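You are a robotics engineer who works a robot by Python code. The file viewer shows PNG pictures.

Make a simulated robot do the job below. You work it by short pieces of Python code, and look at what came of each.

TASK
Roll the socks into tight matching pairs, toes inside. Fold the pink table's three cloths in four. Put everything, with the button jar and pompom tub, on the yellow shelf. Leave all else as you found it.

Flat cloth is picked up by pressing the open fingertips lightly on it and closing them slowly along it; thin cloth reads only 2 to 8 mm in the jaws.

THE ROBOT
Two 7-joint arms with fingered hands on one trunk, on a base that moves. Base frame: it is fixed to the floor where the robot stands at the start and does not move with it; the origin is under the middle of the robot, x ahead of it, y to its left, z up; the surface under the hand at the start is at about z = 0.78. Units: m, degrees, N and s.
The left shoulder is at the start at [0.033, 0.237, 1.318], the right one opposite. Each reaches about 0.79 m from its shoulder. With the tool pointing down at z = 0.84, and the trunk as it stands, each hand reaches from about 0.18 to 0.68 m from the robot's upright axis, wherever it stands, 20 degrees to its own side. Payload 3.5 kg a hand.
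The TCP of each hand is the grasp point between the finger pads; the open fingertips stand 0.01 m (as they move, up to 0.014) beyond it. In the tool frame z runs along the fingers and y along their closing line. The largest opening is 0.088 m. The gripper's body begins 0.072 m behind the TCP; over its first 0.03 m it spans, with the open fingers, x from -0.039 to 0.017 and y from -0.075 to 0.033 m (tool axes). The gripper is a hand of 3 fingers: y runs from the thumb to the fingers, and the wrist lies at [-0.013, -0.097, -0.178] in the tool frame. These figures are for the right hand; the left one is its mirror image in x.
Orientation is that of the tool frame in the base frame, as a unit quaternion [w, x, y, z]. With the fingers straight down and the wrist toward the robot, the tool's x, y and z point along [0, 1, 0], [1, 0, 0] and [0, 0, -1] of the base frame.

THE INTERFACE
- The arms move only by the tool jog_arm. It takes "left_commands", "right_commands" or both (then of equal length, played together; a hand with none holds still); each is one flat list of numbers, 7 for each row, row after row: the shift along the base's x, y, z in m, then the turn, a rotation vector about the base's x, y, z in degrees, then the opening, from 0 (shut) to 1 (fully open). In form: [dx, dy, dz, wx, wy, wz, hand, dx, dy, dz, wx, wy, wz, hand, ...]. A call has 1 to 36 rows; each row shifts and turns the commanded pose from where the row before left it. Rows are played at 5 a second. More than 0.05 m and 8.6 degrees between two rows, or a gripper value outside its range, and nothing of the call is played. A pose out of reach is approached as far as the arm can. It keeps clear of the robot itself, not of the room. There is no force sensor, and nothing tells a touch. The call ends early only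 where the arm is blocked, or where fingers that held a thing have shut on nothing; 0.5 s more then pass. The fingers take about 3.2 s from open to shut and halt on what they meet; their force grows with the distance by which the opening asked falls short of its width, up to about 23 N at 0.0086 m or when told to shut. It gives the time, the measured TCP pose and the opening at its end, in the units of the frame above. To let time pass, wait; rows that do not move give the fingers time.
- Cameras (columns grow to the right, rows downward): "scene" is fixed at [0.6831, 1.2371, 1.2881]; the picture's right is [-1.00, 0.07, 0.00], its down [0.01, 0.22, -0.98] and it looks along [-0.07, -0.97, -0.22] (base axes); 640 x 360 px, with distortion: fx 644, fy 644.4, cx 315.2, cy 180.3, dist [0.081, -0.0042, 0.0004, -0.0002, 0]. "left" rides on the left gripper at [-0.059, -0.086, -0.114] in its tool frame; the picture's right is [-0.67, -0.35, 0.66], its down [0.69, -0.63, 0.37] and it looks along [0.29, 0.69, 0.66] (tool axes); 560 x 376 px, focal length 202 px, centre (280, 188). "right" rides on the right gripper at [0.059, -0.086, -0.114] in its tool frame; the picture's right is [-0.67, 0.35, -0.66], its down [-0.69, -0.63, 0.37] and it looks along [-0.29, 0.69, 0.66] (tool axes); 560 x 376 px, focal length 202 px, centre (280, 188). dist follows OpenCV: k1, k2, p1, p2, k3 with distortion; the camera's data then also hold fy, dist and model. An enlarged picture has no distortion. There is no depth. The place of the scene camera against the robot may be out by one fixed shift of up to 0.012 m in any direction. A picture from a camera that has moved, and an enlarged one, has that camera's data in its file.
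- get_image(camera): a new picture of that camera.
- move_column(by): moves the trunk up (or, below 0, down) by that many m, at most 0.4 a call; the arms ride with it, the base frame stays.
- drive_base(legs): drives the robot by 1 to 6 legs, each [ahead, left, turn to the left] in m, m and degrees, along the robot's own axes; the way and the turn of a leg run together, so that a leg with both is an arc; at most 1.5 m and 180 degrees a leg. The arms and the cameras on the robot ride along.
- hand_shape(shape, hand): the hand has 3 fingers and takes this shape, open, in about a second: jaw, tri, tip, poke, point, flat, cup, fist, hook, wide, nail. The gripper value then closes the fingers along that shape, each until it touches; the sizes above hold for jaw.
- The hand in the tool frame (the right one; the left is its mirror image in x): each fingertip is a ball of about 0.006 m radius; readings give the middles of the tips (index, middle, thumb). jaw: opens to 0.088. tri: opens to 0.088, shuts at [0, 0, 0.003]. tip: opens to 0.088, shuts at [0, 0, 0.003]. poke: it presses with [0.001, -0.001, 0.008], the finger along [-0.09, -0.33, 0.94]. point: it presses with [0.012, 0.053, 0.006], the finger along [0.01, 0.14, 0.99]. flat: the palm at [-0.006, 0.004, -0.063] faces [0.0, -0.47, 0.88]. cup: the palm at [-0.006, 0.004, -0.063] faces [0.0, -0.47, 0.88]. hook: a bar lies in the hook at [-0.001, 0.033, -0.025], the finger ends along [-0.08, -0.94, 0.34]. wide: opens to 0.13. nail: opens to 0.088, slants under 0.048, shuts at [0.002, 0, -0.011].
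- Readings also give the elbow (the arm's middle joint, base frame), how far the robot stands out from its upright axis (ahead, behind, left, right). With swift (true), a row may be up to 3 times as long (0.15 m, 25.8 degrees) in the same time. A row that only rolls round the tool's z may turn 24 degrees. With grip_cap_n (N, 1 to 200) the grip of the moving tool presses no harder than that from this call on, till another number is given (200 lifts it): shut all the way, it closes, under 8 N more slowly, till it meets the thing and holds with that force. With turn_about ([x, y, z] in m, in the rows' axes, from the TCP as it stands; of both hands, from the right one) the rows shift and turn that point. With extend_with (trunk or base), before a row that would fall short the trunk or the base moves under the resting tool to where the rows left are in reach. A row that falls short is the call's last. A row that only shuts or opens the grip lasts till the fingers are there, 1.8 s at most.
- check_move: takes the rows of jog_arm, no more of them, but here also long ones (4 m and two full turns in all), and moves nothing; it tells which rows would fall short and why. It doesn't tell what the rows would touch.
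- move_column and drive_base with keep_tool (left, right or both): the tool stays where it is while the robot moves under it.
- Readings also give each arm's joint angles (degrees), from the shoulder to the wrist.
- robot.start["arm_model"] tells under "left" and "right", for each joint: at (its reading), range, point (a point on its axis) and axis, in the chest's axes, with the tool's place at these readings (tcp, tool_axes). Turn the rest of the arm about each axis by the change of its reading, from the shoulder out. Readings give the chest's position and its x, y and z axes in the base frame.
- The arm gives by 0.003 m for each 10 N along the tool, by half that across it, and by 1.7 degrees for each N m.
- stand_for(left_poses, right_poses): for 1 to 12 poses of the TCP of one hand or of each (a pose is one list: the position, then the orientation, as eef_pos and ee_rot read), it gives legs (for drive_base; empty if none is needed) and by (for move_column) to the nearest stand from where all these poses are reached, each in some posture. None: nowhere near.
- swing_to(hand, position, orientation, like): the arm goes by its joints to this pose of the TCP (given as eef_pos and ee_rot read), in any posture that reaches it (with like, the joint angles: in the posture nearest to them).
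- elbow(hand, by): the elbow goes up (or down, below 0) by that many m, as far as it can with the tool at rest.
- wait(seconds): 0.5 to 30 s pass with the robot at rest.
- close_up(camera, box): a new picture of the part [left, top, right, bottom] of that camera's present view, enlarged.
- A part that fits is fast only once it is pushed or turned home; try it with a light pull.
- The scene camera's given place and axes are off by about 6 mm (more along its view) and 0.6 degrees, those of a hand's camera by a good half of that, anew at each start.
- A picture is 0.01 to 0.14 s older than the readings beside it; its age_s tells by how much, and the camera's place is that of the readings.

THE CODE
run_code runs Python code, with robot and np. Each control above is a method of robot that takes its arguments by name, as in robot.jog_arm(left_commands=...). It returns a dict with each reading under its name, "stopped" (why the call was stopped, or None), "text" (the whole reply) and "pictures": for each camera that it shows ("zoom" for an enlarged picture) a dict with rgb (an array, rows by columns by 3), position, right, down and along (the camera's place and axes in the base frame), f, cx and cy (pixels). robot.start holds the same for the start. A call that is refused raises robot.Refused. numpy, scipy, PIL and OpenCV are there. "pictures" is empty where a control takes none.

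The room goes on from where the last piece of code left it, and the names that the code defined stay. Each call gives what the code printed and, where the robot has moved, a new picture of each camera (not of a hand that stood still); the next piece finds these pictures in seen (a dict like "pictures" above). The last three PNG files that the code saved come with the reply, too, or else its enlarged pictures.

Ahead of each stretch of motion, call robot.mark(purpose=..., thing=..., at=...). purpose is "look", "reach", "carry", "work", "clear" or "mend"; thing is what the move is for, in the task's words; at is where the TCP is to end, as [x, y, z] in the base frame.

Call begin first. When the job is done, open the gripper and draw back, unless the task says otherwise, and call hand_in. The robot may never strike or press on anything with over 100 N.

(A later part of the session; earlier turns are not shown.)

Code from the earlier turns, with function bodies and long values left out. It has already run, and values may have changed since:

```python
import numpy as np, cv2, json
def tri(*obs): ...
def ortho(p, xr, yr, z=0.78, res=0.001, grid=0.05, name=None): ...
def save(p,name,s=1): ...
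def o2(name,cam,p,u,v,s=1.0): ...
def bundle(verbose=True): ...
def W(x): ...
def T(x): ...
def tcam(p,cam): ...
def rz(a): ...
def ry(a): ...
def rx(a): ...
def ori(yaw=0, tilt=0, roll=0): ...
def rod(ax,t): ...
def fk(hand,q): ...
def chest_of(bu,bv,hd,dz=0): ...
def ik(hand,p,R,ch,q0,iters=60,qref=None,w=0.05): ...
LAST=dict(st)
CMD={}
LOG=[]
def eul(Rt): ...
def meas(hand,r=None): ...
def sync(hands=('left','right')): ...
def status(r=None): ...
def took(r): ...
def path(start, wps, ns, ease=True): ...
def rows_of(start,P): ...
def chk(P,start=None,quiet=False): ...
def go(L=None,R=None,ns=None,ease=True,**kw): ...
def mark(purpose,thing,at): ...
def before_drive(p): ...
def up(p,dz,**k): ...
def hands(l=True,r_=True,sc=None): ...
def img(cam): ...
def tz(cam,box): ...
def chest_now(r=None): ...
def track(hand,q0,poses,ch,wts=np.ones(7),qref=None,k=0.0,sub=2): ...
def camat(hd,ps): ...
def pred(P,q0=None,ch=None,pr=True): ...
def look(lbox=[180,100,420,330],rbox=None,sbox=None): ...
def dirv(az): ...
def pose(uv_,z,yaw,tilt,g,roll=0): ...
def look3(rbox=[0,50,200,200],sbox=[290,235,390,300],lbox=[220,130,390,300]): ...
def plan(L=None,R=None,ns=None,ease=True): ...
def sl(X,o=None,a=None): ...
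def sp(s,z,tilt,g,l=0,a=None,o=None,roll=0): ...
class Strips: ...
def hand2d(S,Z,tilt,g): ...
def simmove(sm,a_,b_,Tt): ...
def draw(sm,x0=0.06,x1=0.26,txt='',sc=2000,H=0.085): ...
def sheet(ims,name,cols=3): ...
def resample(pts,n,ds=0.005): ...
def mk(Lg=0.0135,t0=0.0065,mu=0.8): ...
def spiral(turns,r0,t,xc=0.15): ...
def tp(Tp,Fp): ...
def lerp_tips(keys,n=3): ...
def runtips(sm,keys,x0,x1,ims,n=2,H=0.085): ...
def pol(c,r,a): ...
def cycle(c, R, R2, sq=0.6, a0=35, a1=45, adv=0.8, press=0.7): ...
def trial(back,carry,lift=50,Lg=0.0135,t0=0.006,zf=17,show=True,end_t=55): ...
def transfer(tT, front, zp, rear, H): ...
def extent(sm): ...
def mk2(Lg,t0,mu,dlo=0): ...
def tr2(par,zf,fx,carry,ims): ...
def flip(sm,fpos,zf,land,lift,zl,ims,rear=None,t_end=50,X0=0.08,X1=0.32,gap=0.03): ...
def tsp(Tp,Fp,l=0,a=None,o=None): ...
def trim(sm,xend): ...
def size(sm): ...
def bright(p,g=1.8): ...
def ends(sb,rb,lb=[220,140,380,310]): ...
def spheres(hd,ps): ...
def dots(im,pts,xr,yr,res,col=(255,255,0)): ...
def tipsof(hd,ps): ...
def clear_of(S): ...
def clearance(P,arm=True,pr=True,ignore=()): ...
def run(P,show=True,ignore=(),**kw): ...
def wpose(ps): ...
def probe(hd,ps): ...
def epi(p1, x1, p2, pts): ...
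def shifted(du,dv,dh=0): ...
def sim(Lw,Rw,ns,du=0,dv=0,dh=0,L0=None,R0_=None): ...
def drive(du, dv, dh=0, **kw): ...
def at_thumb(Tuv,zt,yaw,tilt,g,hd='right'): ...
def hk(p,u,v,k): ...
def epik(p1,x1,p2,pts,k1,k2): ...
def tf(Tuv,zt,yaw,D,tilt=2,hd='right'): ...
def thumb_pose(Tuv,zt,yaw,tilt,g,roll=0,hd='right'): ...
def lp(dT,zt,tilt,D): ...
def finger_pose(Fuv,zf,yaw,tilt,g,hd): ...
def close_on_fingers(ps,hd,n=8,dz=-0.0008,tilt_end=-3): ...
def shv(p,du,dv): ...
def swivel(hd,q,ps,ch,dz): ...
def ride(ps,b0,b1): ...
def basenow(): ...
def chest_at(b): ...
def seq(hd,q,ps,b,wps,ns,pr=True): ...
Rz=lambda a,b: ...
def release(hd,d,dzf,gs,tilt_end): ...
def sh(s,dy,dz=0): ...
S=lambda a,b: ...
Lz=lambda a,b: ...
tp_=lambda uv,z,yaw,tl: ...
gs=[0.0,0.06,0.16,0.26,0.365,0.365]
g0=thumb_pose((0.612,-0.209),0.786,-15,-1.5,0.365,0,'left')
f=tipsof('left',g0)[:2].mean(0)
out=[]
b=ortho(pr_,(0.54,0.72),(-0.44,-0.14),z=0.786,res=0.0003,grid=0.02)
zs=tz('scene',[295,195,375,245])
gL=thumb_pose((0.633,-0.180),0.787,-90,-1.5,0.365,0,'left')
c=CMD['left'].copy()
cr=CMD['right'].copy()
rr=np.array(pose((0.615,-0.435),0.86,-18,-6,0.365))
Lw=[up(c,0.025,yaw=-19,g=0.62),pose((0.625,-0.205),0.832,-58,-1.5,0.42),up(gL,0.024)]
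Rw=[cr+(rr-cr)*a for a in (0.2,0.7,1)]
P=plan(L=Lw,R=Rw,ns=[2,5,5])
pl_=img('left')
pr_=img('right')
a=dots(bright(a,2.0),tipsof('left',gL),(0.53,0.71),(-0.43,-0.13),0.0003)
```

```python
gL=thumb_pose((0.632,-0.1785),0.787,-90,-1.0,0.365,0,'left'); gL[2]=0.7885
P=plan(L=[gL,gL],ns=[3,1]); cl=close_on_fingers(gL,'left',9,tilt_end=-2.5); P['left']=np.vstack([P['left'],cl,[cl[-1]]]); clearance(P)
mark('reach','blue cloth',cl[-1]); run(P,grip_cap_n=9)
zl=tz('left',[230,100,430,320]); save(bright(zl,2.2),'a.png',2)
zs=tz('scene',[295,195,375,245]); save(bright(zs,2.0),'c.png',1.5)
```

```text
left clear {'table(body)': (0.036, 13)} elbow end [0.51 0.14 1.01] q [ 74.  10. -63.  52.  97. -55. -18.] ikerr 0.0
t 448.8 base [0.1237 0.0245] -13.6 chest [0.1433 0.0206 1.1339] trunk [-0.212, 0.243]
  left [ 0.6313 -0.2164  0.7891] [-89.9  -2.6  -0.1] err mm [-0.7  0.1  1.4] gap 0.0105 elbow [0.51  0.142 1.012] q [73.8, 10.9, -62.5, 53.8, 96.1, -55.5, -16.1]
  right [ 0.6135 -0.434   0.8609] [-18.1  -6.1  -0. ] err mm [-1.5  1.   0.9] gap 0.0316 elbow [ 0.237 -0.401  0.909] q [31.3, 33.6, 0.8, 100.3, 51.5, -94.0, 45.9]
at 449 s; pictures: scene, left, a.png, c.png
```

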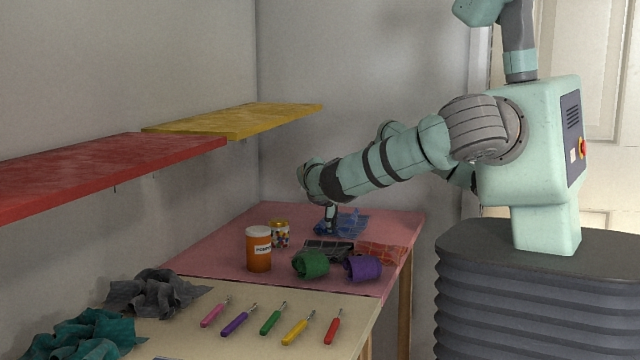

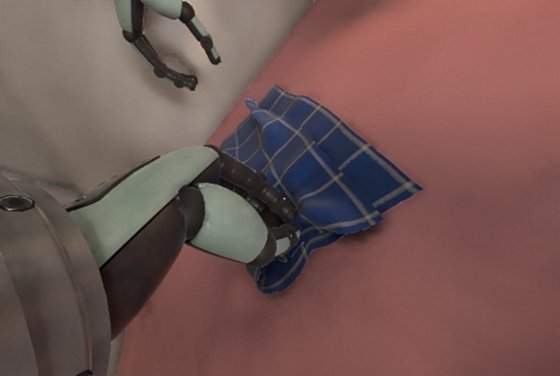

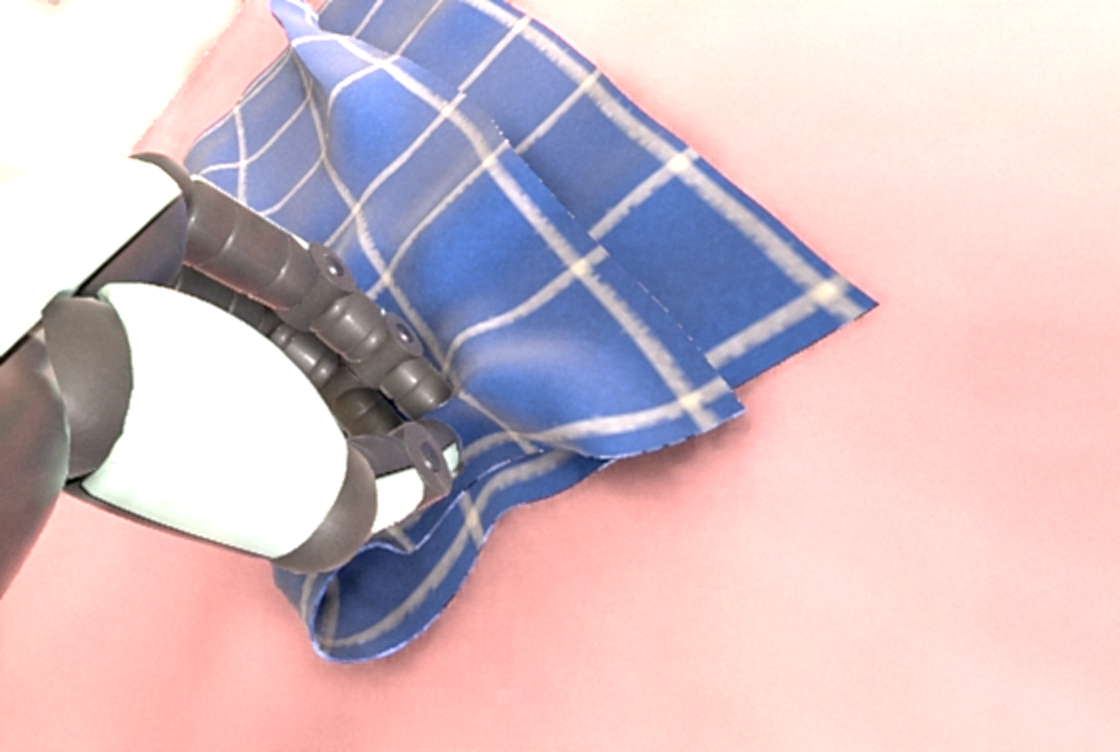

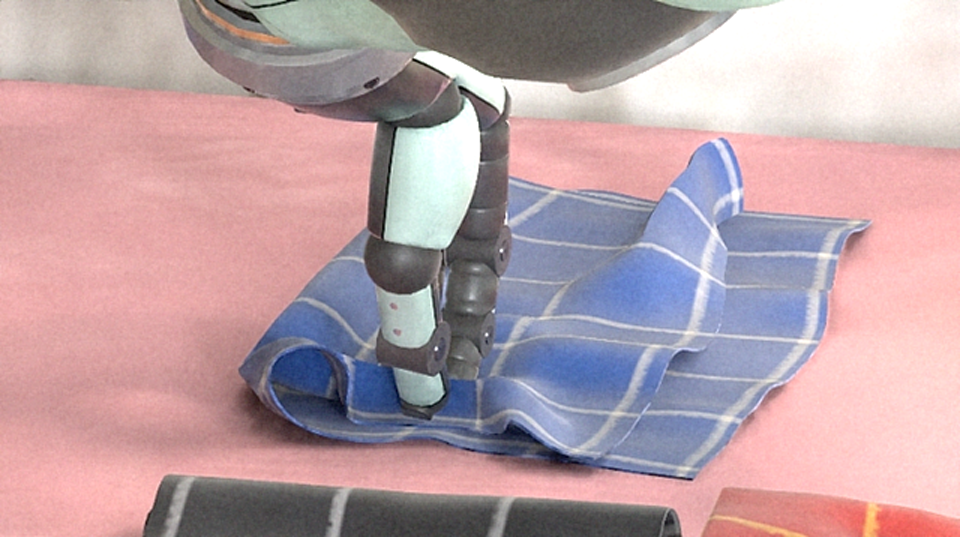

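```python
c=CMD['left'].copy()
P=plan(L=[up(c,0.01),up(c,0.035,v=c[1]-0.004)],ns=[2,2]); clearance(P)
mark('work','blue cloth',pose((0.55,-0.21),1.03,0,0,0))
try: run(P)
except RuntimeError as e: print(e)
zl=tz('left',[230,100,430,320]); save(bright(zl,2.2),'a.png',2)
zs=tz('scene',[295,195,375,245]); save(bright(zs,2.0),'c.png',1.5)
```

```text
left clear {'table(body)': (0.039, 0)} elbow end [0.52 0.14 1.03] q [ 77.  12. -62.  56.  97. -58. -12.] ikerr 0.0
t 450.2 base [0.1237 0.0245] -13.6 chest [0.1435 0.0203 1.1343] trunk [-0.212, 0.243]
  left [ 0.631  -0.2203  0.8227] [-89.9  -2.5  -0.1] err mm [-1.   0.2  0. ] gap 0.0073 elbow [0.52  0.145 1.032] q [77.4, 13.3, -64.0, 57.8, 98.1, -57.2, -11.0]
  right [ 0.6135 -0.4341  0.8608] [-18.1  -6.1  -0. ] err mm [-1.5  0.9  0.8] gap 0.0316 elbow [ 0.237 -0.401  0.909] q [31.2, 33.6, 0.7, 100.3, 51.5, -93.9, 45.9]
at 450 s; pictures: scene, left, a.png, c.png
```

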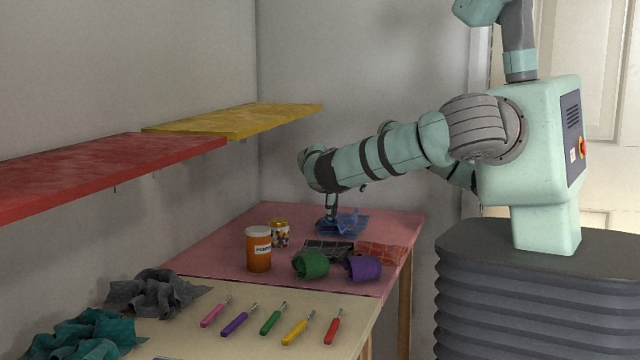

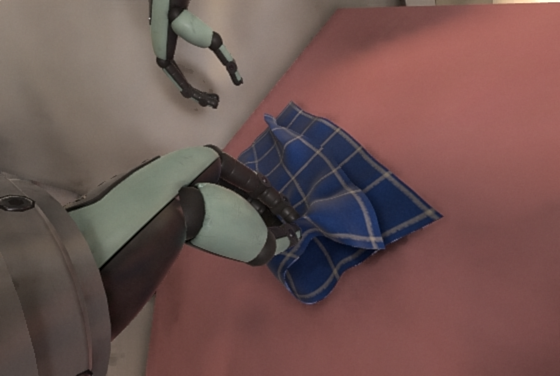

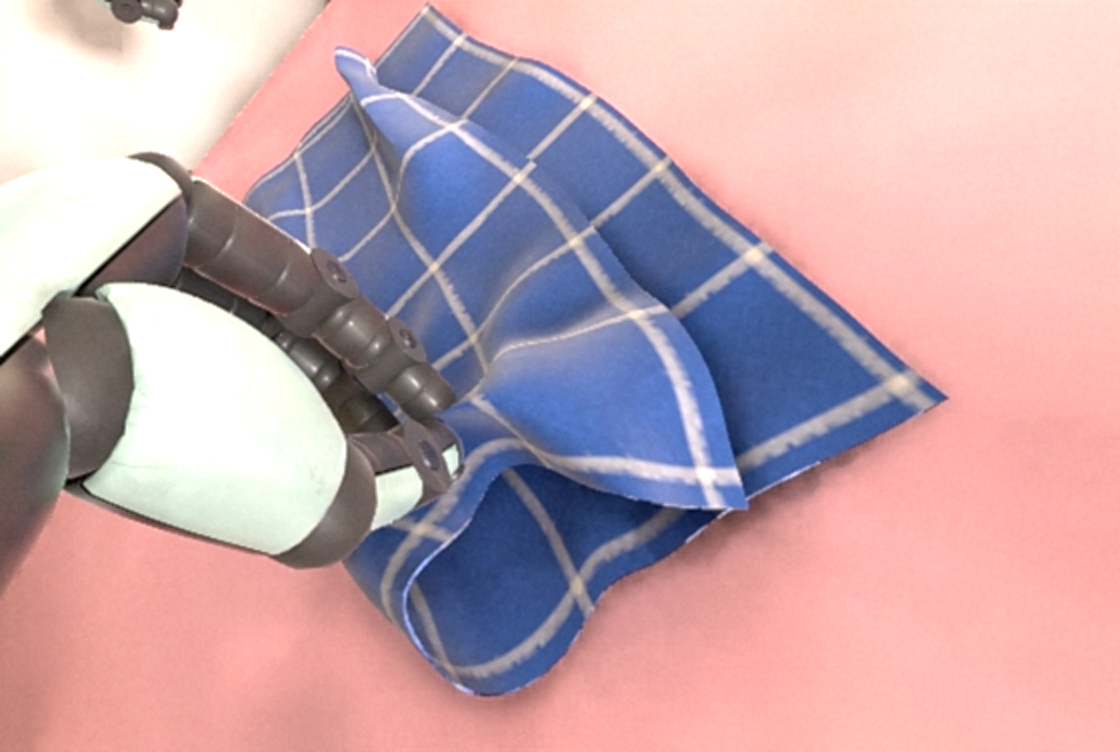

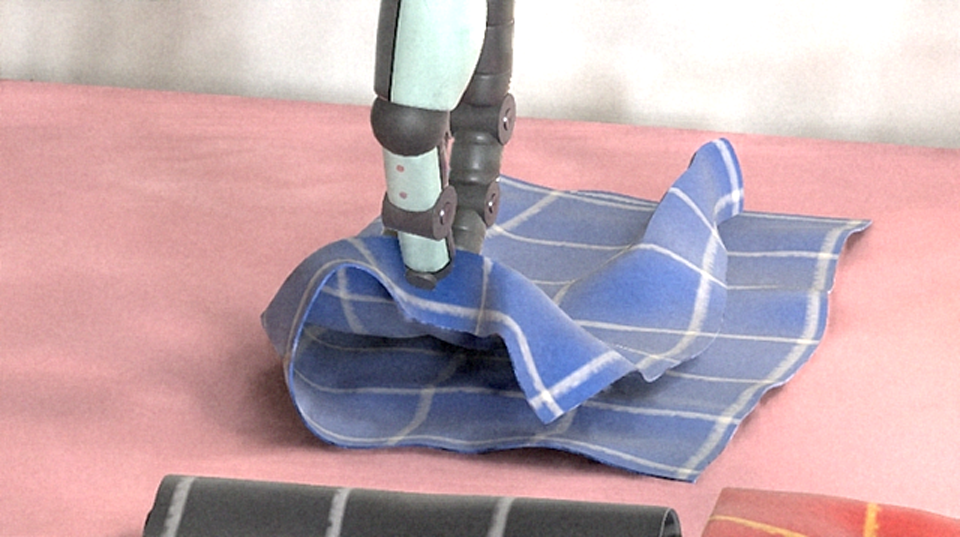

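```python
print([k for k in LAST.keys()])
for L in LOG[-40:]:
    t=L.get('time',L.get('t'))
    k=[k for k in L if 'tip' in k and k.startswith('left')]
    if k:
        tp3=np.array(L[k[0]]).reshape(-1,3)
        if tp3[:,2].min()<0.80 : print(round(L['time_s'],1) if 'time_s' in L else t, np.round([T(x) for x in tp3],4).tolist())
```

```text
['stopped', 'text', 'time_s', 'left_eef_pos', 'left_ee_rot', 'left_finger_gap', 'left_shape', 'left_fingertips', 'left_joint angles', 'left_elbow', 'right_eef_pos', 'right_ee_rot', 'right_finger_gap', 'right_shape', 'right_fingertips', 'right_joint angles', 'right_elbow', 'trunk travel left (down, up)', 'robot x, y, heading', 'stands out', 'chest position', 'chest axes', 'pictures', 'arm_model', "left joints allow a turn about the tool's z of", "right joints allow a turn about the tool's z of", 'stopped in row 17 (right hand)', 'stopped in row 5 (right hand)']
336.1 [[-0.013, 0.0206, 0.0025], [-0.0003, 0.0251, 0.0025], [0.0084, -0.0223, 0.003]]
339.9 [[-0.0073, 0.0058, 0.0016], [0.0055, 0.012, 0.002], [0.0003, -0.0039, 0.0009]]
342.9 [[-0.0066, 0.0059, 0.0018], [0.0055, 0.012, 0.002], [0.0008, -0.0032, 0.0015]]
346.0 [[-0.0066, 0.0059, 0.0018], [0.0055, 0.012, 0.002], [0.0008, -0.0032, 0.0015]]
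349.5 [[-0.0066, 0.0059, 0.0018], [0.0055, 0.012, 0.002], [0.0008, -0.0032, 0.0015]]
351.4 [[-0.0066, 0.0059, 0.0018], [0.0055, 0.012, 0.002], [0.0008, -0.0032, 0.0015]]
352.3 [[-0.0066, 0.0059, 0.0018], [0.0055, 0.012, 0.002], [0.0008, -0.0032, 0.0015]]
355.2 [[-0.0085, 0.0061, 0.0033], [0.006, 0.0104, 0.0017], [0.0008, -0.0044, 0.0014]]
360.3 [[-0.0085, 0.0061, 0.0033], [0.006, 0.0104, 0.0017], [0.0008, -0.0044, 0.0014]]
363.2 [[-0.0085, 0.0061, 0.0033], [0.006, 0.0104, 0.0017], [0.0008, -0.0044, 0.0014]]
365.2 [[-0.0085, 0.0061, 0.0033], [0.006, 0.0104, 0.0017], [0.0008, -0.0044, 0.0014]]
367.2 [[-0.0134, 0.0223, 0.0043], [-0.001, 0.0274, 0.0044], [0.0095, -0.0242, 0.0014]]
370.0 [[-0.0125, 0.0195, 0.0035], [0.0008, 0.0238, 0.0028], [0.0082, -0.0221, 0.0026]]
373.2 [[-0.0081, 0.0057, 0.003], [0.0065, 0.0102, 0.0031], [0.001, -0.0059, 0.0008]]
376.4 [[-0.0072, 0.0049, 0.0032], [0.0057, 0.0096, 0.003], [0.001, -0.0059, 0.0008]]
380.3 [[-0.0068, 0.0042, 0.003], [0.0057, 0.0096, 0.003], [0.001, -0.0059, 0.0008]]
383.0 [[-0.0068, 0.0042, 0.003], [0.0057, 0.0096, 0.003], [0.001, -0.0059, 0.0008]]
385.6 [[-0.0068, 0.0042, 0.003], [0.0057, 0.0096, 0.003], [0.001, -0.0059, 0.0008]]
391.3 [[-0.0068, 0.0042, 0.003], [0.0057, 0.0096, 0.003], [0.001, -0.0059, 0.0008]]
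393.8 [[-0.0068, 0.0042, 0.003], [0.0057, 0.0096, 0.003], [0.001, -0.0059, 0.0008]]
396.9 [[-0.0068, 0.0042, 0.003], [0.0057, 0.0096, 0.003], [0.001, -0.0059, 0.0008]]
398.9 [[-0.0134, 0.0219, 0.0033], [0.0, 0.0271, 0.0028], [0.0086, -0.0239, 0.0019]]
401.3 [[-0.0125, 0.0191, 0.0033], [0.0008, 0.0241, 0.003], [0.0067, -0.0214, 0.003]]
402.8 [[-0.0125, 0.0191, 0.0033], [0.0008, 0.0241, 0.003], [0.0067, -0.0214, 0.003]]
406.5 [[-0.0125, 0.0191, 0.0033], [0.0008, 0.0241, 0.003], [0.0067, -0.0214, 0.003]]
410.0 [[-0.0125, 0.0191, 0.0033], [0.0008, 0.0241, 0.003], [0.0067, -0.0214, 0.003]]
413.1 [[-0.0063, 0.0048, 0.0018], [0.0061, 0.0106, 0.002], [0.0008, -0.0031, -0.0014]]
414.6 [[-0.0053, 0.0034, 0.0017], [0.0061, 0.0085, 0.0019], [0.0, -0.0018, -0.0001]]
418.3 [[-0.0053, 0.0034, 0.0017], [0.0061, 0.0085, 0.0019], [0.0, -0.0018, -0.0001]]
422.7 [[-0.0053, 0.0034, 0.0017], [0.0061, 0.0085, 0.0019], [0.0, -0.0018, -0.0001]]
424.9 [[-0.0053, 0.0034, 0.0017], [0.0061, 0.0085, 0.0019], [0.0, -0.0018, -0.0001]]
427.6 [[-0.0053, 0.0034, 0.0017], [0.0061, 0.0085, 0.0019], [0.0, -0.0018, -0.0001]]
431.1 [[-0.0053, 0.0034, 0.0017], [0.0061, 0.0085, 0.0019], [0.0, -0.0018, -0.0001]]
432.8 [[-0.0053, 0.0034, 0.0017], [0.0061, 0.0085, 0.0019], [0.0, -0.0018, -0.0001]]
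436.6 [[-0.0053, 0.0034, 0.0017], [0.0061, 0.0085, 0.0019], [0.0, -0.0018, -0.0001]]
438.6 [[-0.012, 0.0192, 0.003], [0.0008, 0.0242, 0.003], [0.0075, -0.0206, 0.0013]]
442.1 [[-0.0162, 0.0299, 0.0041], [-0.0021, 0.0363, 0.0033], [0.0133, -0.0362, 0.003]]
445.5 [[-0.0119, 0.0189, 0.0028], [0.0009, 0.0244, 0.0029], [0.0077, -0.0211, 0.002]]
448.8 [[-0.0074, 0.0045, 0.0021], [0.0054, 0.0116, 0.0021], [0.001, -0.0054, -0.0001]]
450.2 [[-0.0068, 0.0037, 0.0032], [0.0066, 0.0098, 0.0013], [0.0015, -0.0044, 0.0008]]
at 450 s; pictures: none, as the robot has not moved
```

```python
pl_=img('left')
a=ortho(pl_,(0.53,0.71),(-0.43,-0.13),z=0.784,res=0.0003,grid=0.02); save(bright(a,2.2),'b.png')
S=lambda a,b:hk(zs,a,b,1.5); Lz=lambda a,b:hk(zl,a,b,2)
for n,a,b in [('top corner',(552,423),(746,510)),('low corner',(697,482),(947,398)),('top l1',(495,316),(520,447)),('low l2',(400,440),(578,590)),('low l1',(565,445),(690,515))]:
    print(n,tri(S(*a),Lz(*b)))
```

```text
top corner (array([ 0.5923, -0.1822,  0.7939]), [0.0016, 0.0016])
low corner (array([ 0.5554, -0.1819,  0.782 ]), [0.001, 0.001])
top l1 (array([ 0.6154, -0.2106,  0.8119]), [0.003, 0.003])
low l2 (array([ 0.6328, -0.1923,  0.7834]), [0.0012, 0.0012])
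low l1 (array([ 0.5969, -0.191 ,  0.7862]), [0.0072, 0.0072])
at 450 s; pictures: b.png
```

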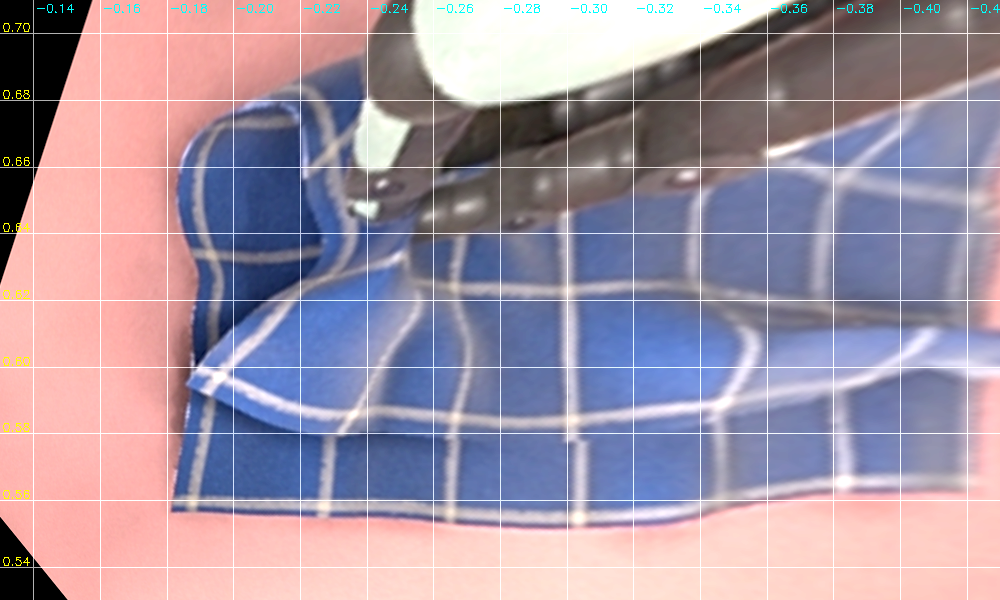

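```python
g=0.53
gL=finger_pose((0.626,-0.2535),0.7848,-90,1.5,g,'left'); print(gL.round(4),tipsof('left',gL).round(4))
c=CMD['left'].copy()
Lw=[up(c,0,u=0.614,v=-0.200,z=0.828),up(c,0,u=0.621,v=-0.206,z=0.799),up(c,0,u=0.621,v=-0.208,z=0.799,g=0.15),up(gL,0.016,g=0.47),up(gL,0.014)]
P=plan(L=Lw,ns=[3,3,2,4,1]); clearance(P)
mark('mend','blue cloth',gL)
try: run(P)
except RuntimeError as e: print(e)
pl_=img('left'); zl=tz('left',[230,100,450,340]); save(bright(zl,2.2),'a.png',2)
a=ortho(pl_,(0.53,0.71),(-0.43,-0.13),z=0.786,res=0.0003,grid=0.02); a=dots(bright(a,2.0),tipsof('left',gL),(0.53,0.71),(-0.43,-0.13),0.0003); save(a,'b.png')
zs=tz('scene',[295,195,375,245]); save(bright(zs,2.0),'c.png',1.5)
```

```text
[  0.624   -0.2243   0.7886 -90.       1.5      0.       0.53  ] [[ 0.617  -0.2535  0.7848]
 [ 0.635  -0.2535  0.7848]
 [ 0.624  -0.1949  0.7873]]
left clear {} elbow end [0.51 0.12 1.03] q [ 78.   9. -66.  51.  98. -59. -11.] ikerr 0.0
t 453.3 base [0.1237 0.0245] -13.6 chest [0.1435 0.0204 1.1343] trunk [-0.212, 0.243]
  left [ 0.6241 -0.2242  0.8026] [-90.    1.2   0.1] err mm [0.1 0.  0. ] gap 0.0446 elbow [0.513 0.128 1.029] q [77.8, 9.7, -65.4, 53.4, 96.8, -58.8, -10.3]
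  right [ 0.6137 -0.4339  0.8609] [-18.1  -6.1  -0. ] err mm [-1.3  1.1  0.9] gap 0.0316 elbow [ 0.237 -0.401  0.909] q [31.3, 33.6, 0.7, 100.3, 51.5, -93.9, 45.9]
at 453 s; pictures: scene, left, a.png, b.png, c.png
```

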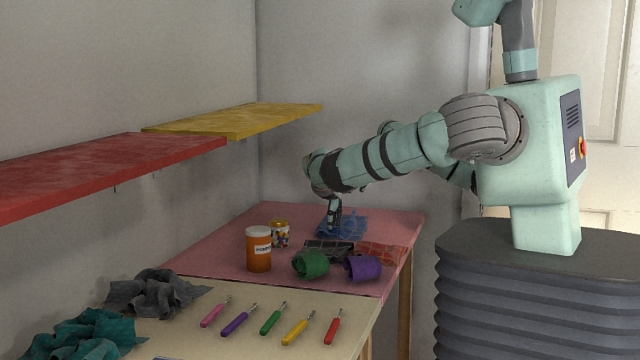

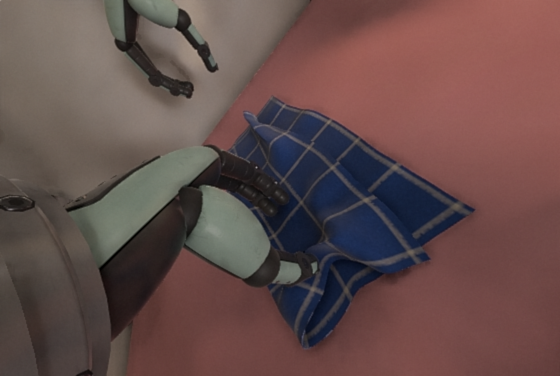

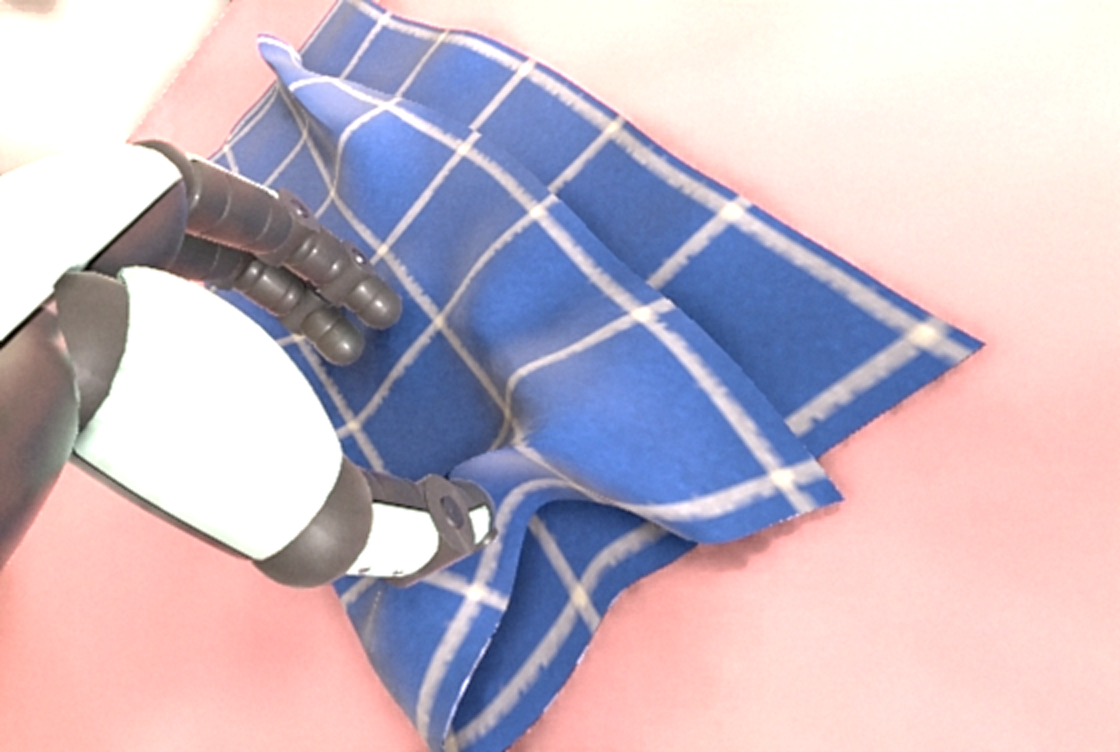

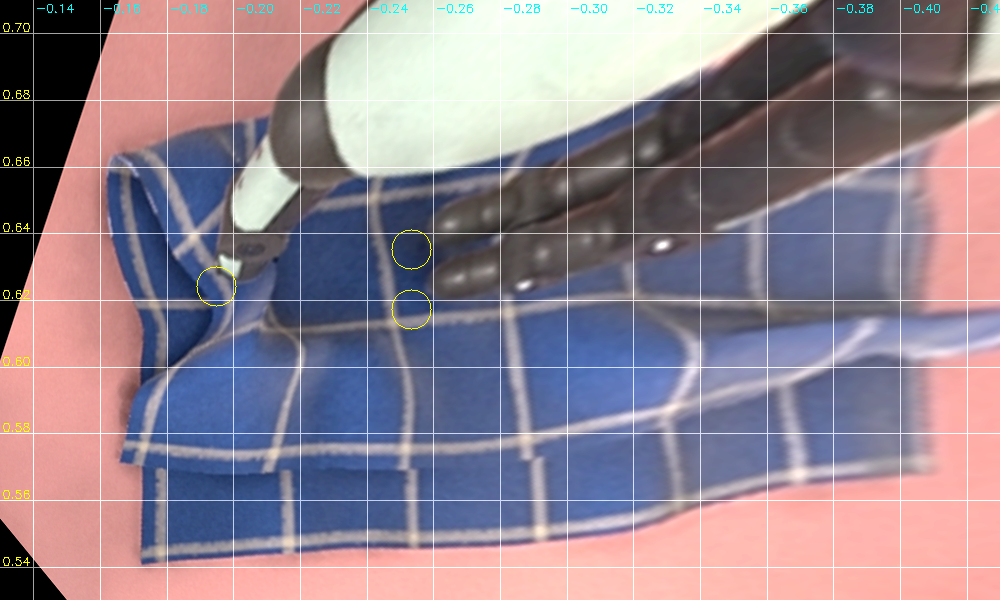

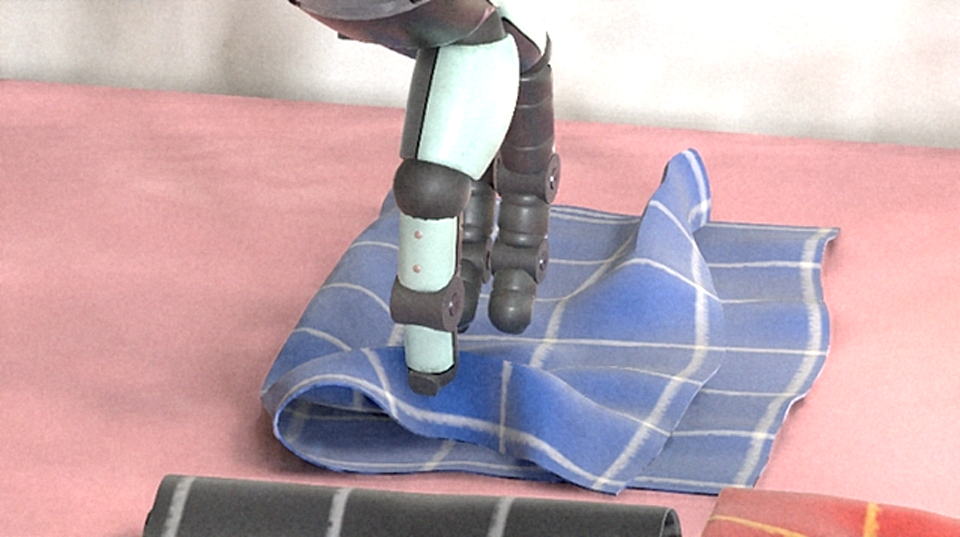

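```python
g=0.53; F=np.array([0.625,-0.2435])
gL=finger_pose(F,0.7845,-90,2.0,g,'left'); print(gL.round(4),tipsof('left',gL).round(4))
P=plan(L=[up(gL,0.011),gL,gL],ns=[1,2,1])
cl=[finger_pose(F,0.7845,-90,2.0,gg,'left') for gg in np.linspace(g,0.28,7)[1:]]
P['left']=np.vstack([P['left'],cl,[cl[-1]]]); clearance(P)
mark('reach','blue cloth',cl[-1]); run(P,grip_cap_n=9); print(np.round(LAST['left_fingertips'],4))
zl=tz('left',[230,100,450,340]); save(bright(zl,2.2),'a.png',2)
zs=tz('scene',[295,195,375,245]); save(bright(zs,2.0),'c.png',1.5)
```

```text
[  0.623   -0.2143   0.7885 -90.       2.       0.       0.53  ] [[ 0.616  -0.2435  0.7845]
 [ 0.634  -0.2435  0.7845]
 [ 0.623  -0.1849  0.7875]]
left clear {'table(body)': (0.038, 4)} elbow end [0.51 0.12 1.02] q [ 77.   7. -65.  48.  97. -58. -13.] ikerr 0.0
t 456.0 base [0.1237 0.0245] -13.6 chest [0.1428 0.0207 1.1343] trunk [-0.212, 0.243]
  left [ 0.6224 -0.2252  0.7902] [-90.    1.5  -0.1] err mm [-0.6  0.1  2.1] gap 0.0192 elbow [0.507 0.123 1.023] q [77.0, 8.0, -65.1, 50.6, 96.6, -58.2, -12.3]
  right [ 0.6133 -0.4338  0.8612] [-18.1  -6.1  -0. ] err mm [-1.7  1.2  1.2] gap 0.0316 elbow [ 0.237 -0.401  0.909] q [31.3, 33.6, 0.7, 100.2, 51.4, -93.8, 45.8]
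[[-0.0045  0.0133  0.0028]
 [ 0.0098  0.0164  0.0029]
 [ 0.     -0.0128  0.0018]]
at 456 s; pictures: scene, left, a.png, c.png
```

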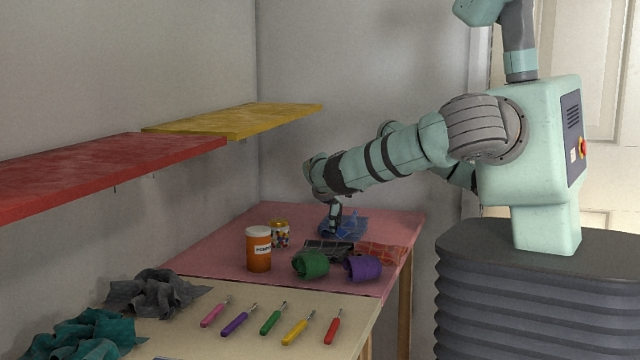

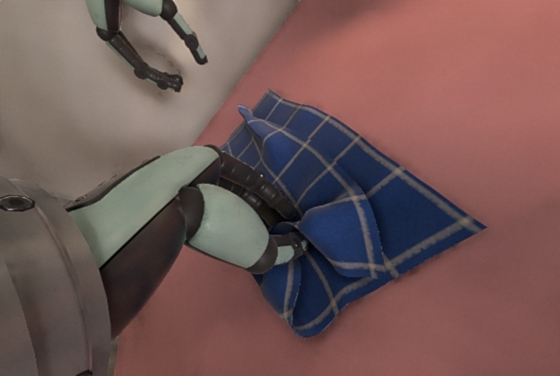

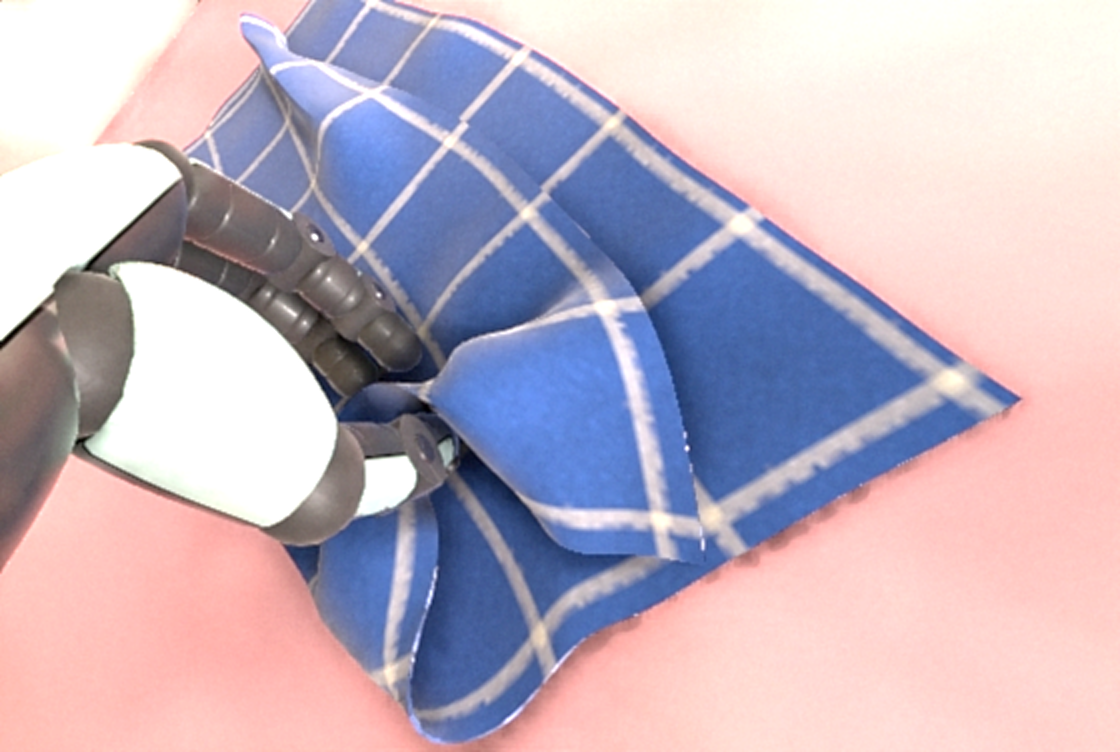

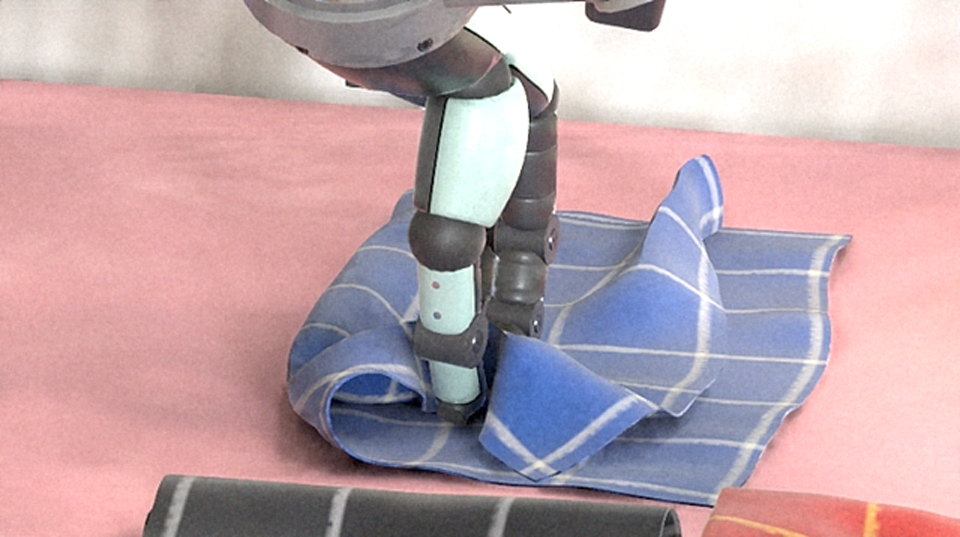

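```python
status()
```

```text
t 456.0 base [0.1237 0.0245] -13.6 chest [0.1428 0.0207 1.1343] trunk [-0.212, 0.243]
  left [ 0.6224 -0.2252  0.7902] [-90.    1.5  -0.1] err mm [-0.6  0.1  2.1] gap 0.0192 elbow [0.507 0.123 1.023] q [77.0, 8.0, -65.1, 50.6, 96.6, -58.2, -12.3]
  right [ 0.6133 -0.4338  0.8612] [-18.1  -6.1  -0. ] err mm [-1.7  1.2  1.2] gap 0.0316 elbow [ 0.237 -0.401  0.909] q [31.3, 33.6, 0.7, 100.2, 51.4, -93.8, 45.8]
at 456 s; pictures: none, as the robot has not moved
```

```python
pl=img('left'); pr_=img('right'); ps_=img('scene')
save(bright(pl,1.0),'a.png',2); save(bright(pr_,1.0),'b.png',2)
im=ortho(pl,(0.45,0.75),(-0.46,-0.10),z=0.784,res=0.0005,grid=0.05); save(im,'c.png')
```

```text
at 456 s; pictures: a.png, b.png, c.png
```

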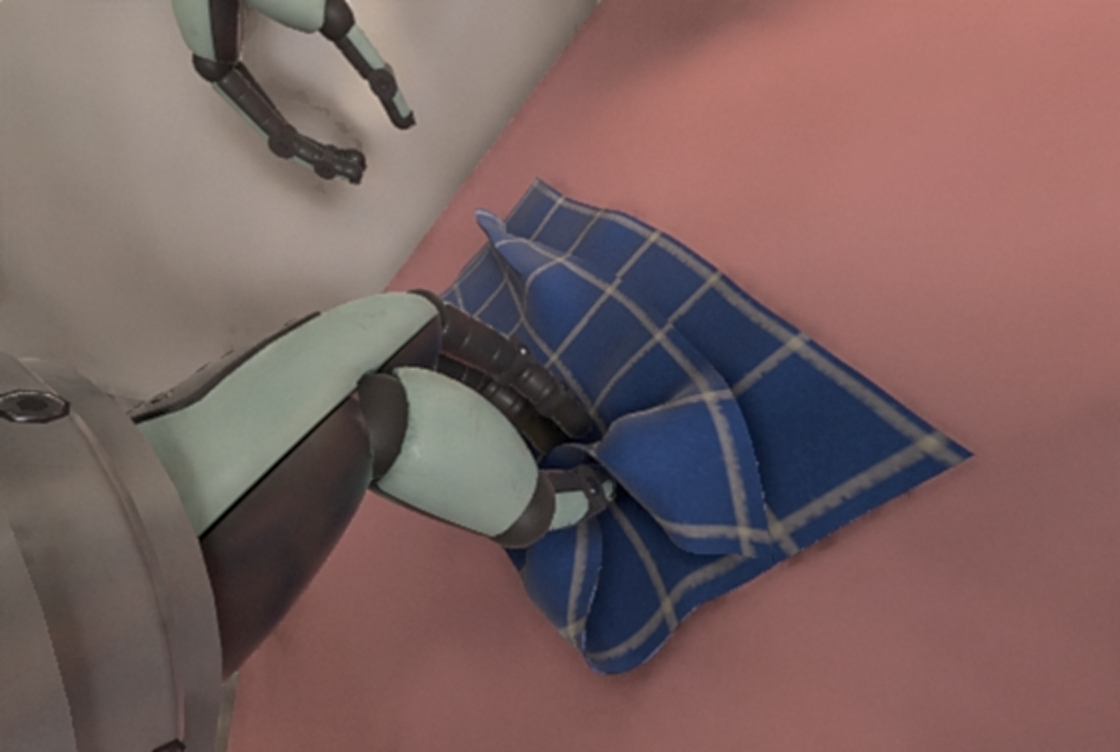

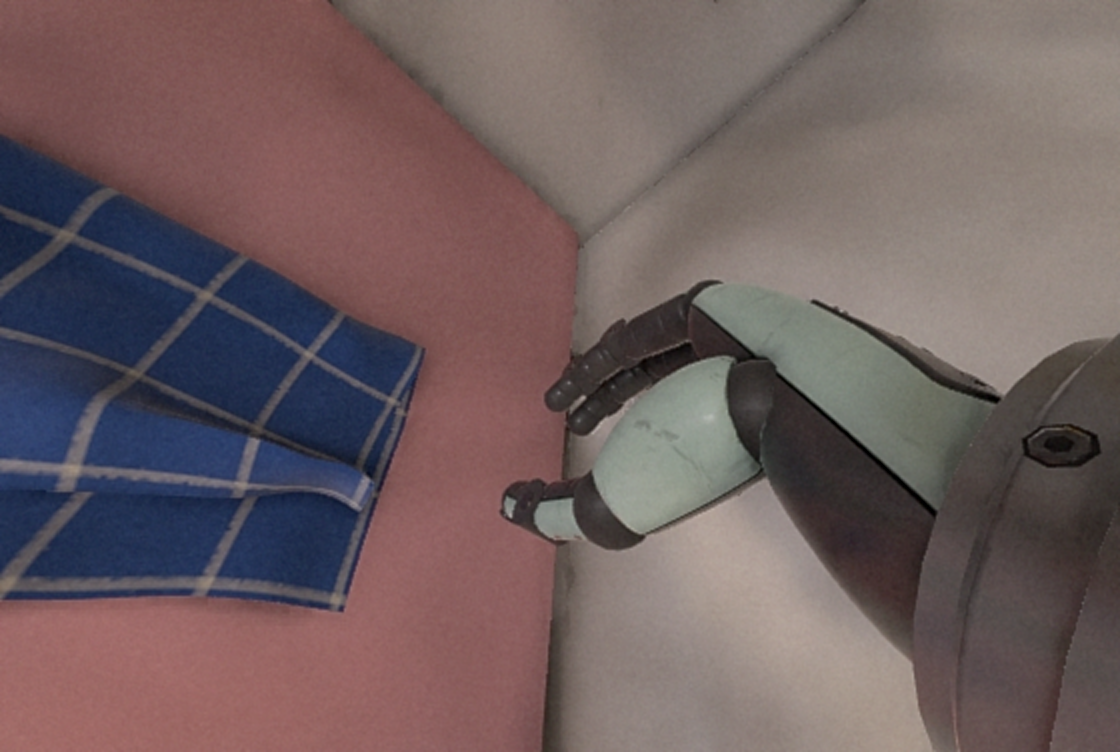

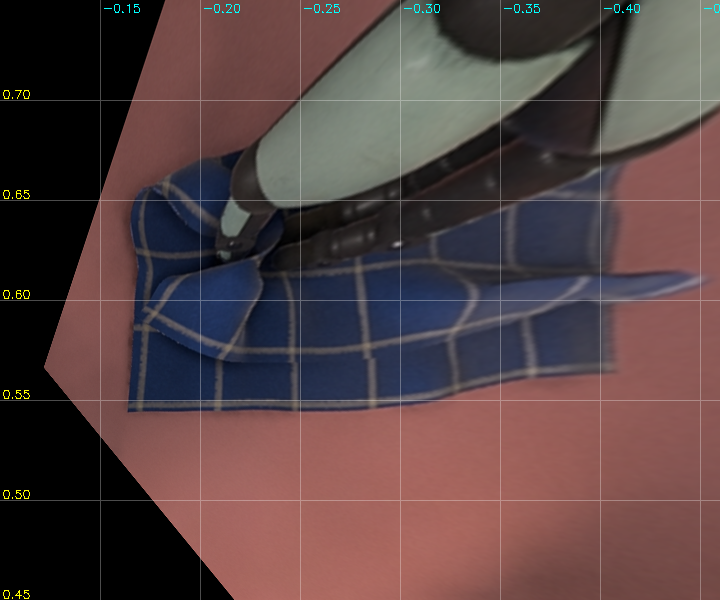

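```python
print(CMD['left']); print(tipsof('left',CMD['left']).round(4)); m=meas('left'); print(m); 
mm=np.array(list(m[:6])+[0.0192/0.088]) if len(m)>=6 else None
print(tipsof('left',mm).round(4))
print(LOG[-3:] if isinstance(LOG,list) else '')
z=tz('left',[230,170,430,350]); save(bright(z,1.3),'a.png',1)
zs=tz('scene',[0,0,640,360]); save(zs,'b.png')
```

```text
[  0.623   -0.2253   0.7881 -90.       2.       0.       0.28  ]
[[ 0.616  -0.2435  0.7845]
 [ 0.634  -0.2435  0.7845]
 [ 0.623  -0.2069  0.7868]]
[  0.6224  -0.2252   0.7902 -89.9835   1.4871  -0.1496]
[[ 0.6154 -0.2407  0.7868]
 [ 0.6334 -0.2407  0.7868]
 [ 0.6224 -0.2095  0.7886]]
[{'stopped': None, 'text': "time_s: 450.2\nleft_eef_pos: [0.5154, -0.4255, 0.8227]\nleft_ee_rot: [0.021, 0.984, -0.175, -0.005]\nleft_finger_gap: 0.0073\nleft_shape: jaw\nleft_fingertips: [[-0.0051, 0.0058, 0.0032], [0.0096, 0.0069, 0.0013], [-0.0001, -0.0047, 0.0008]]\nleft_joint angles: [77.4, 13.3, -64.0, 57.8, 98.1, -57.2, -11.0]\nleft_elbow: [0.538, -0.044, 1.032]\nright_eef_pos: [0.4248, -0.62, 0.8608]\nright_ee_rot: [0.048, 0.899, 0.435, 0.023]\nright_finger_gap: 0.0316\nright_shape: jaw\nright_fingertips: [[0.0051, 0.0224, 0.0021], [-0.009, 0.0221, 0.0029], [-0.0007, -0.0232, 0.0015]]\nright_joint angles: [31.2, 33.6, 0.7, 100.3, 51.5, -93.9, 45.9]\nright_elbow: [0.083, -0.458, 0.909]\nleft joints allow a turn about the tool's z of: [30.0, -110.0]\ntrunk travel left (down, up): [-0.212, 0.243]\nrobot x, y, heading: [0.1245, -0.0199, -33.9]\nstands out: [0.63, 0.26, 0.3, 0.46]\nchest position: [0.1416, -0.0307, 1.1343]\nchest axes: [[0.8218, -0.547, -0.1593], [0.5542, 0.8324, 0.0013], [0.1319, -0.0893, 0.9872]]", 'time_s': 450.2, 'left_eef_pos': [0.5154, -0.4255, 0.8227], 'left_ee_rot': [0.021, 0.984, -0.175, -0.005], 'left_finger_gap':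 0.0073, 'left_shape': 'jaw', 'left_fingertips': [[-0.0051, 0.0058, 0.0032], [0.0096, 0.0069, 0.0013], [-0.0001, -0.0047, 0.0008]], 'left_joint angles': [77.4, 13.3, -64.0, 57.8, 98.1, -57.2, -11.0], 'left_elbow': [0.538, -0.044, 1.032], 'right_eef_pos': [0.4248, -0.62, 0.8608], 'right_ee_rot': [0.048, 0.899, 0.435, 0.023], 'right_finger_gap': 0.0316, 'right_shape': 'jaw', 'right_fingertips': [[0.0051, 0.0224, 0.0021], [-0.009, 0.0221, 0.0029], [-0.0007, -0.0232, 0.0015]], 'right_joint angles': [31.2, 33.6, 0.7, 100.3, 51.5, -93.9, 45.9], 'right_elbow': [0.083, -0.458, 0.909], "left joints allow a turn about the tool's z of": [30.0, -110.0], 'trunk travel left (down, up)': [-0.212, 0.243], 'robot x, y, heading': [0.1245, -0.0199, -33.9], 'stands out': [0.63, 0.26, 0.3, 0.46], 'chest position': [0.1416, -0.0307, 1.1343], 'chest axes': [[0.8218, -0.547, -0.1593], [0.5542, 0.8324, 0.0013], [0.1319, -0.0893, 0.9872]]}, {'stopped': None, 'text': "time_s: 453.3\nleft_eef_pos: [0.5075, -0.4268, 0.8026]\nleft_ee_rot: [-0.01, 0.984, -0.176, 0.003]\nleft_finger_gap: 0.0446\nleft_shape: jaw\nleft_fingertips: [[-0.0055, 0.0295, 0.0032], [0.0105, 0.0297, 0.0033], [0.0001, -0.0299, 0.0018]]\nleft_joint angles: [77.8, 9.7, -65.4, 53.4, 96.8, -58.8, -10.3]\nleft_elbow: [0.525, -0.058, 1.029]\nright_eef_pos: [0.425, -0.6199, 0.8609]\nright_ee_rot: [0.048, 0.899, 0.435, 0.023]\nright_finger_gap: 0.0316\nright_shape: jaw\nright_fingertips: [[0.0051, 0.0224, 0.0021], [-0.009, 0.0221, 0.0029], [-0.0007, -0.0232, 0.0015]]\nright_joint angles: [31.3, 33.6, 0.7, 100.3, 51.5, -93.9, 45.9]\nright_elbow: [0.083, -0.458, 0.909]\nleft joints allow a turn about the tool's z of: [20.0, -100.0]\ntrunk travel left (down, up): [-0.212, 0.243]\nrobot x, y, heading: [0.1245, -0.0199, -33.9]\nstands out: [0.63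, 0.26, 0.3, 0.46]\nchest position: [0.1417, -0.0307, 1.1343]\nchest axes: [[0.8218, -0.547, -0.1594], [0.5543, 0.8323, 0.0013], [0.132, -0.0894, 0.9872]]", 'time_s': 453.3, 'left_eef_pos': [0.5075, -0.4268, 0.8026], 'left_ee_rot': [-0.01, 0.984, -0.176, 0.003], 'left_finger_gap': 0.0446, 'left_shape': 'jaw', 'left_fingertips': [[-0.0055, 0.0295, 0.0032], [0.0105, 0.0297, 0.0033], [0.0001, -0.0299, 0.0018]], 'left_joint angles': [77.8, 9.7, -65.4, 53.4, 96.8, -58.8, -10.3], 'left_elbow': [0.525, -0.058, 1.029], 'right_eef_pos': [0.425, -0.6199, 0.8609], 'right_ee_rot': [0.048, 0.899, 0.435, 0.023], 'right_finger_gap': 0.0316, 'right_shape': 'jaw', 'right_fingertips': [[0.0051, 0.0224, 0.0021], [-0.009, 0.0221, 0.0029], [-0.0007, -0.0232, 0.0015]], 'right_joint angles': [31.3, 33.6, 0.7, 100.3, 51.5, -93.9, 45.9], 'right_elbow': [0.083, -0.458, 0.909], "left joints allow a turn about the tool's z of": [20.0, -100.0], 'trunk travel left (down, up)': [-0.212, 0.243], 'robot x, y, heading': [0.1245, -0.0199, -33.9], 'stands out': [0.63, 0.26, 0.3, 0.46], 'chest position': [0.1417, -0.0307, 1.1343], 'chest axes': [[0.8218, -0.547, -0.1594], [0.5543, 0.8323, 0.0013], [0.132, -0.0894, 0.9872]]}, {'stopped': None, 'text': "time_s: 456.0\nleft_eef_pos: [0.5056, -0.4271, 0.7902]\nleft_ee_rot: [-0.013, 0.984, -0.176, 0.001]\nleft_finger_gap: 0.0192\nleft_shape: jaw\nleft_fingertips: [[-0.0045, 0.0133, 0.0028], [0.0098, 0.0164, 0.0029], [0.0, -0.0128, 0.0018]]\nleft_joint angles: [77.0, 8.0, -65.1, 50.6, 96.6, -58.2, -12.3]\nleft_elbow: [0.518, -0.061, 1.023]\nright_eef_pos: [0.4247, -0.6196, 0.8612]\nright_ee_rot: [0.048, 0.899, 0.435, 0.023]\nright_finger_gap: 0.0316\nright_shape: jaw\nright_fingertips: [[0.0051, 0.0224, 0.0021], [-0.009, 0.0221, 0.0029], [-0.0007, -0.0232, 0.0015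]]\nright_joint angles: [31.3, 33.6, 0.7, 100.2, 51.4, -93.8, 45.8]\nright_elbow: [0.083, -0.458, 0.909]\nleft joints allow a turn about the tool's z of: [20.0, -100.0]\ntrunk travel left (down, up): [-0.212, 0.243]\nrobot x, y, heading: [0.1245, -0.0199, -33.9]\nstands out: [0.63, 0.26, 0.3, 0.46]\nchest position: [0.1411, -0.0301, 1.1343]\nchest axes: [[0.8219, -0.5471, -0.1586], [0.5542, 0.8324, 0.0011], [0.1314, -0.0888, 0.9873]]", 'time_s': 456.0, 'left_eef_pos': [0.5056, -0.4271, 0.7902], 'left_ee_rot': [-0.013, 0.984, -0.176, 0.001], 'left_finger_gap': 0.0192, 'left_shape': 'jaw', 'left_fingertips': [[-0.0045, 0.0133, 0.0028], [0.0098, 0.0164, 0.0029], [0.0, -0.0128, 0.0018]], 'left_joint angles': [77.0, 8.0, -65.1, 50.6, 96.6, -58.2, -12.3], 'left_elbow': [0.518, -0.061, 1.023], 'right_eef_pos': [0.4247, -0.6196, 0.8612], 'right_ee_rot': [0.048, 0.899, 0.435, 0.023], 'right_finger_gap': 0.0316, 'right_shape': 'jaw', 'right_fingertips': [[0.0051, 0.0224, 0.0021], [-0.009, 0.0221, 0.0029], [-0.0007, -0.0232, 0.0015]], 'right_joint angles': [31.3, 33.6, 0.7, 100.2, 51.4, -93.8, 45.8], 'right_elbow': [0.083, -0.458, 0.909], "left joints allow a turn about the tool's z of": [20.0, -100.0], 'trunk travel left (down, up)': [-0.212, 0.243], 'robot x, y, heading': [0.1245, -0.0199, -33.9], 'stands out': [0.63, 0.26, 0.3, 0.46], 'chest position': [0.1411, -0.0301, 1.1343], 'chest axes': [[0.8219, -0.5471, -0.1586], [0.5542, 0.8324, 0.0011], [0.1314, -0.0888, 0.9873]]}]
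at 456 s; pictures: a.png, b.png
```

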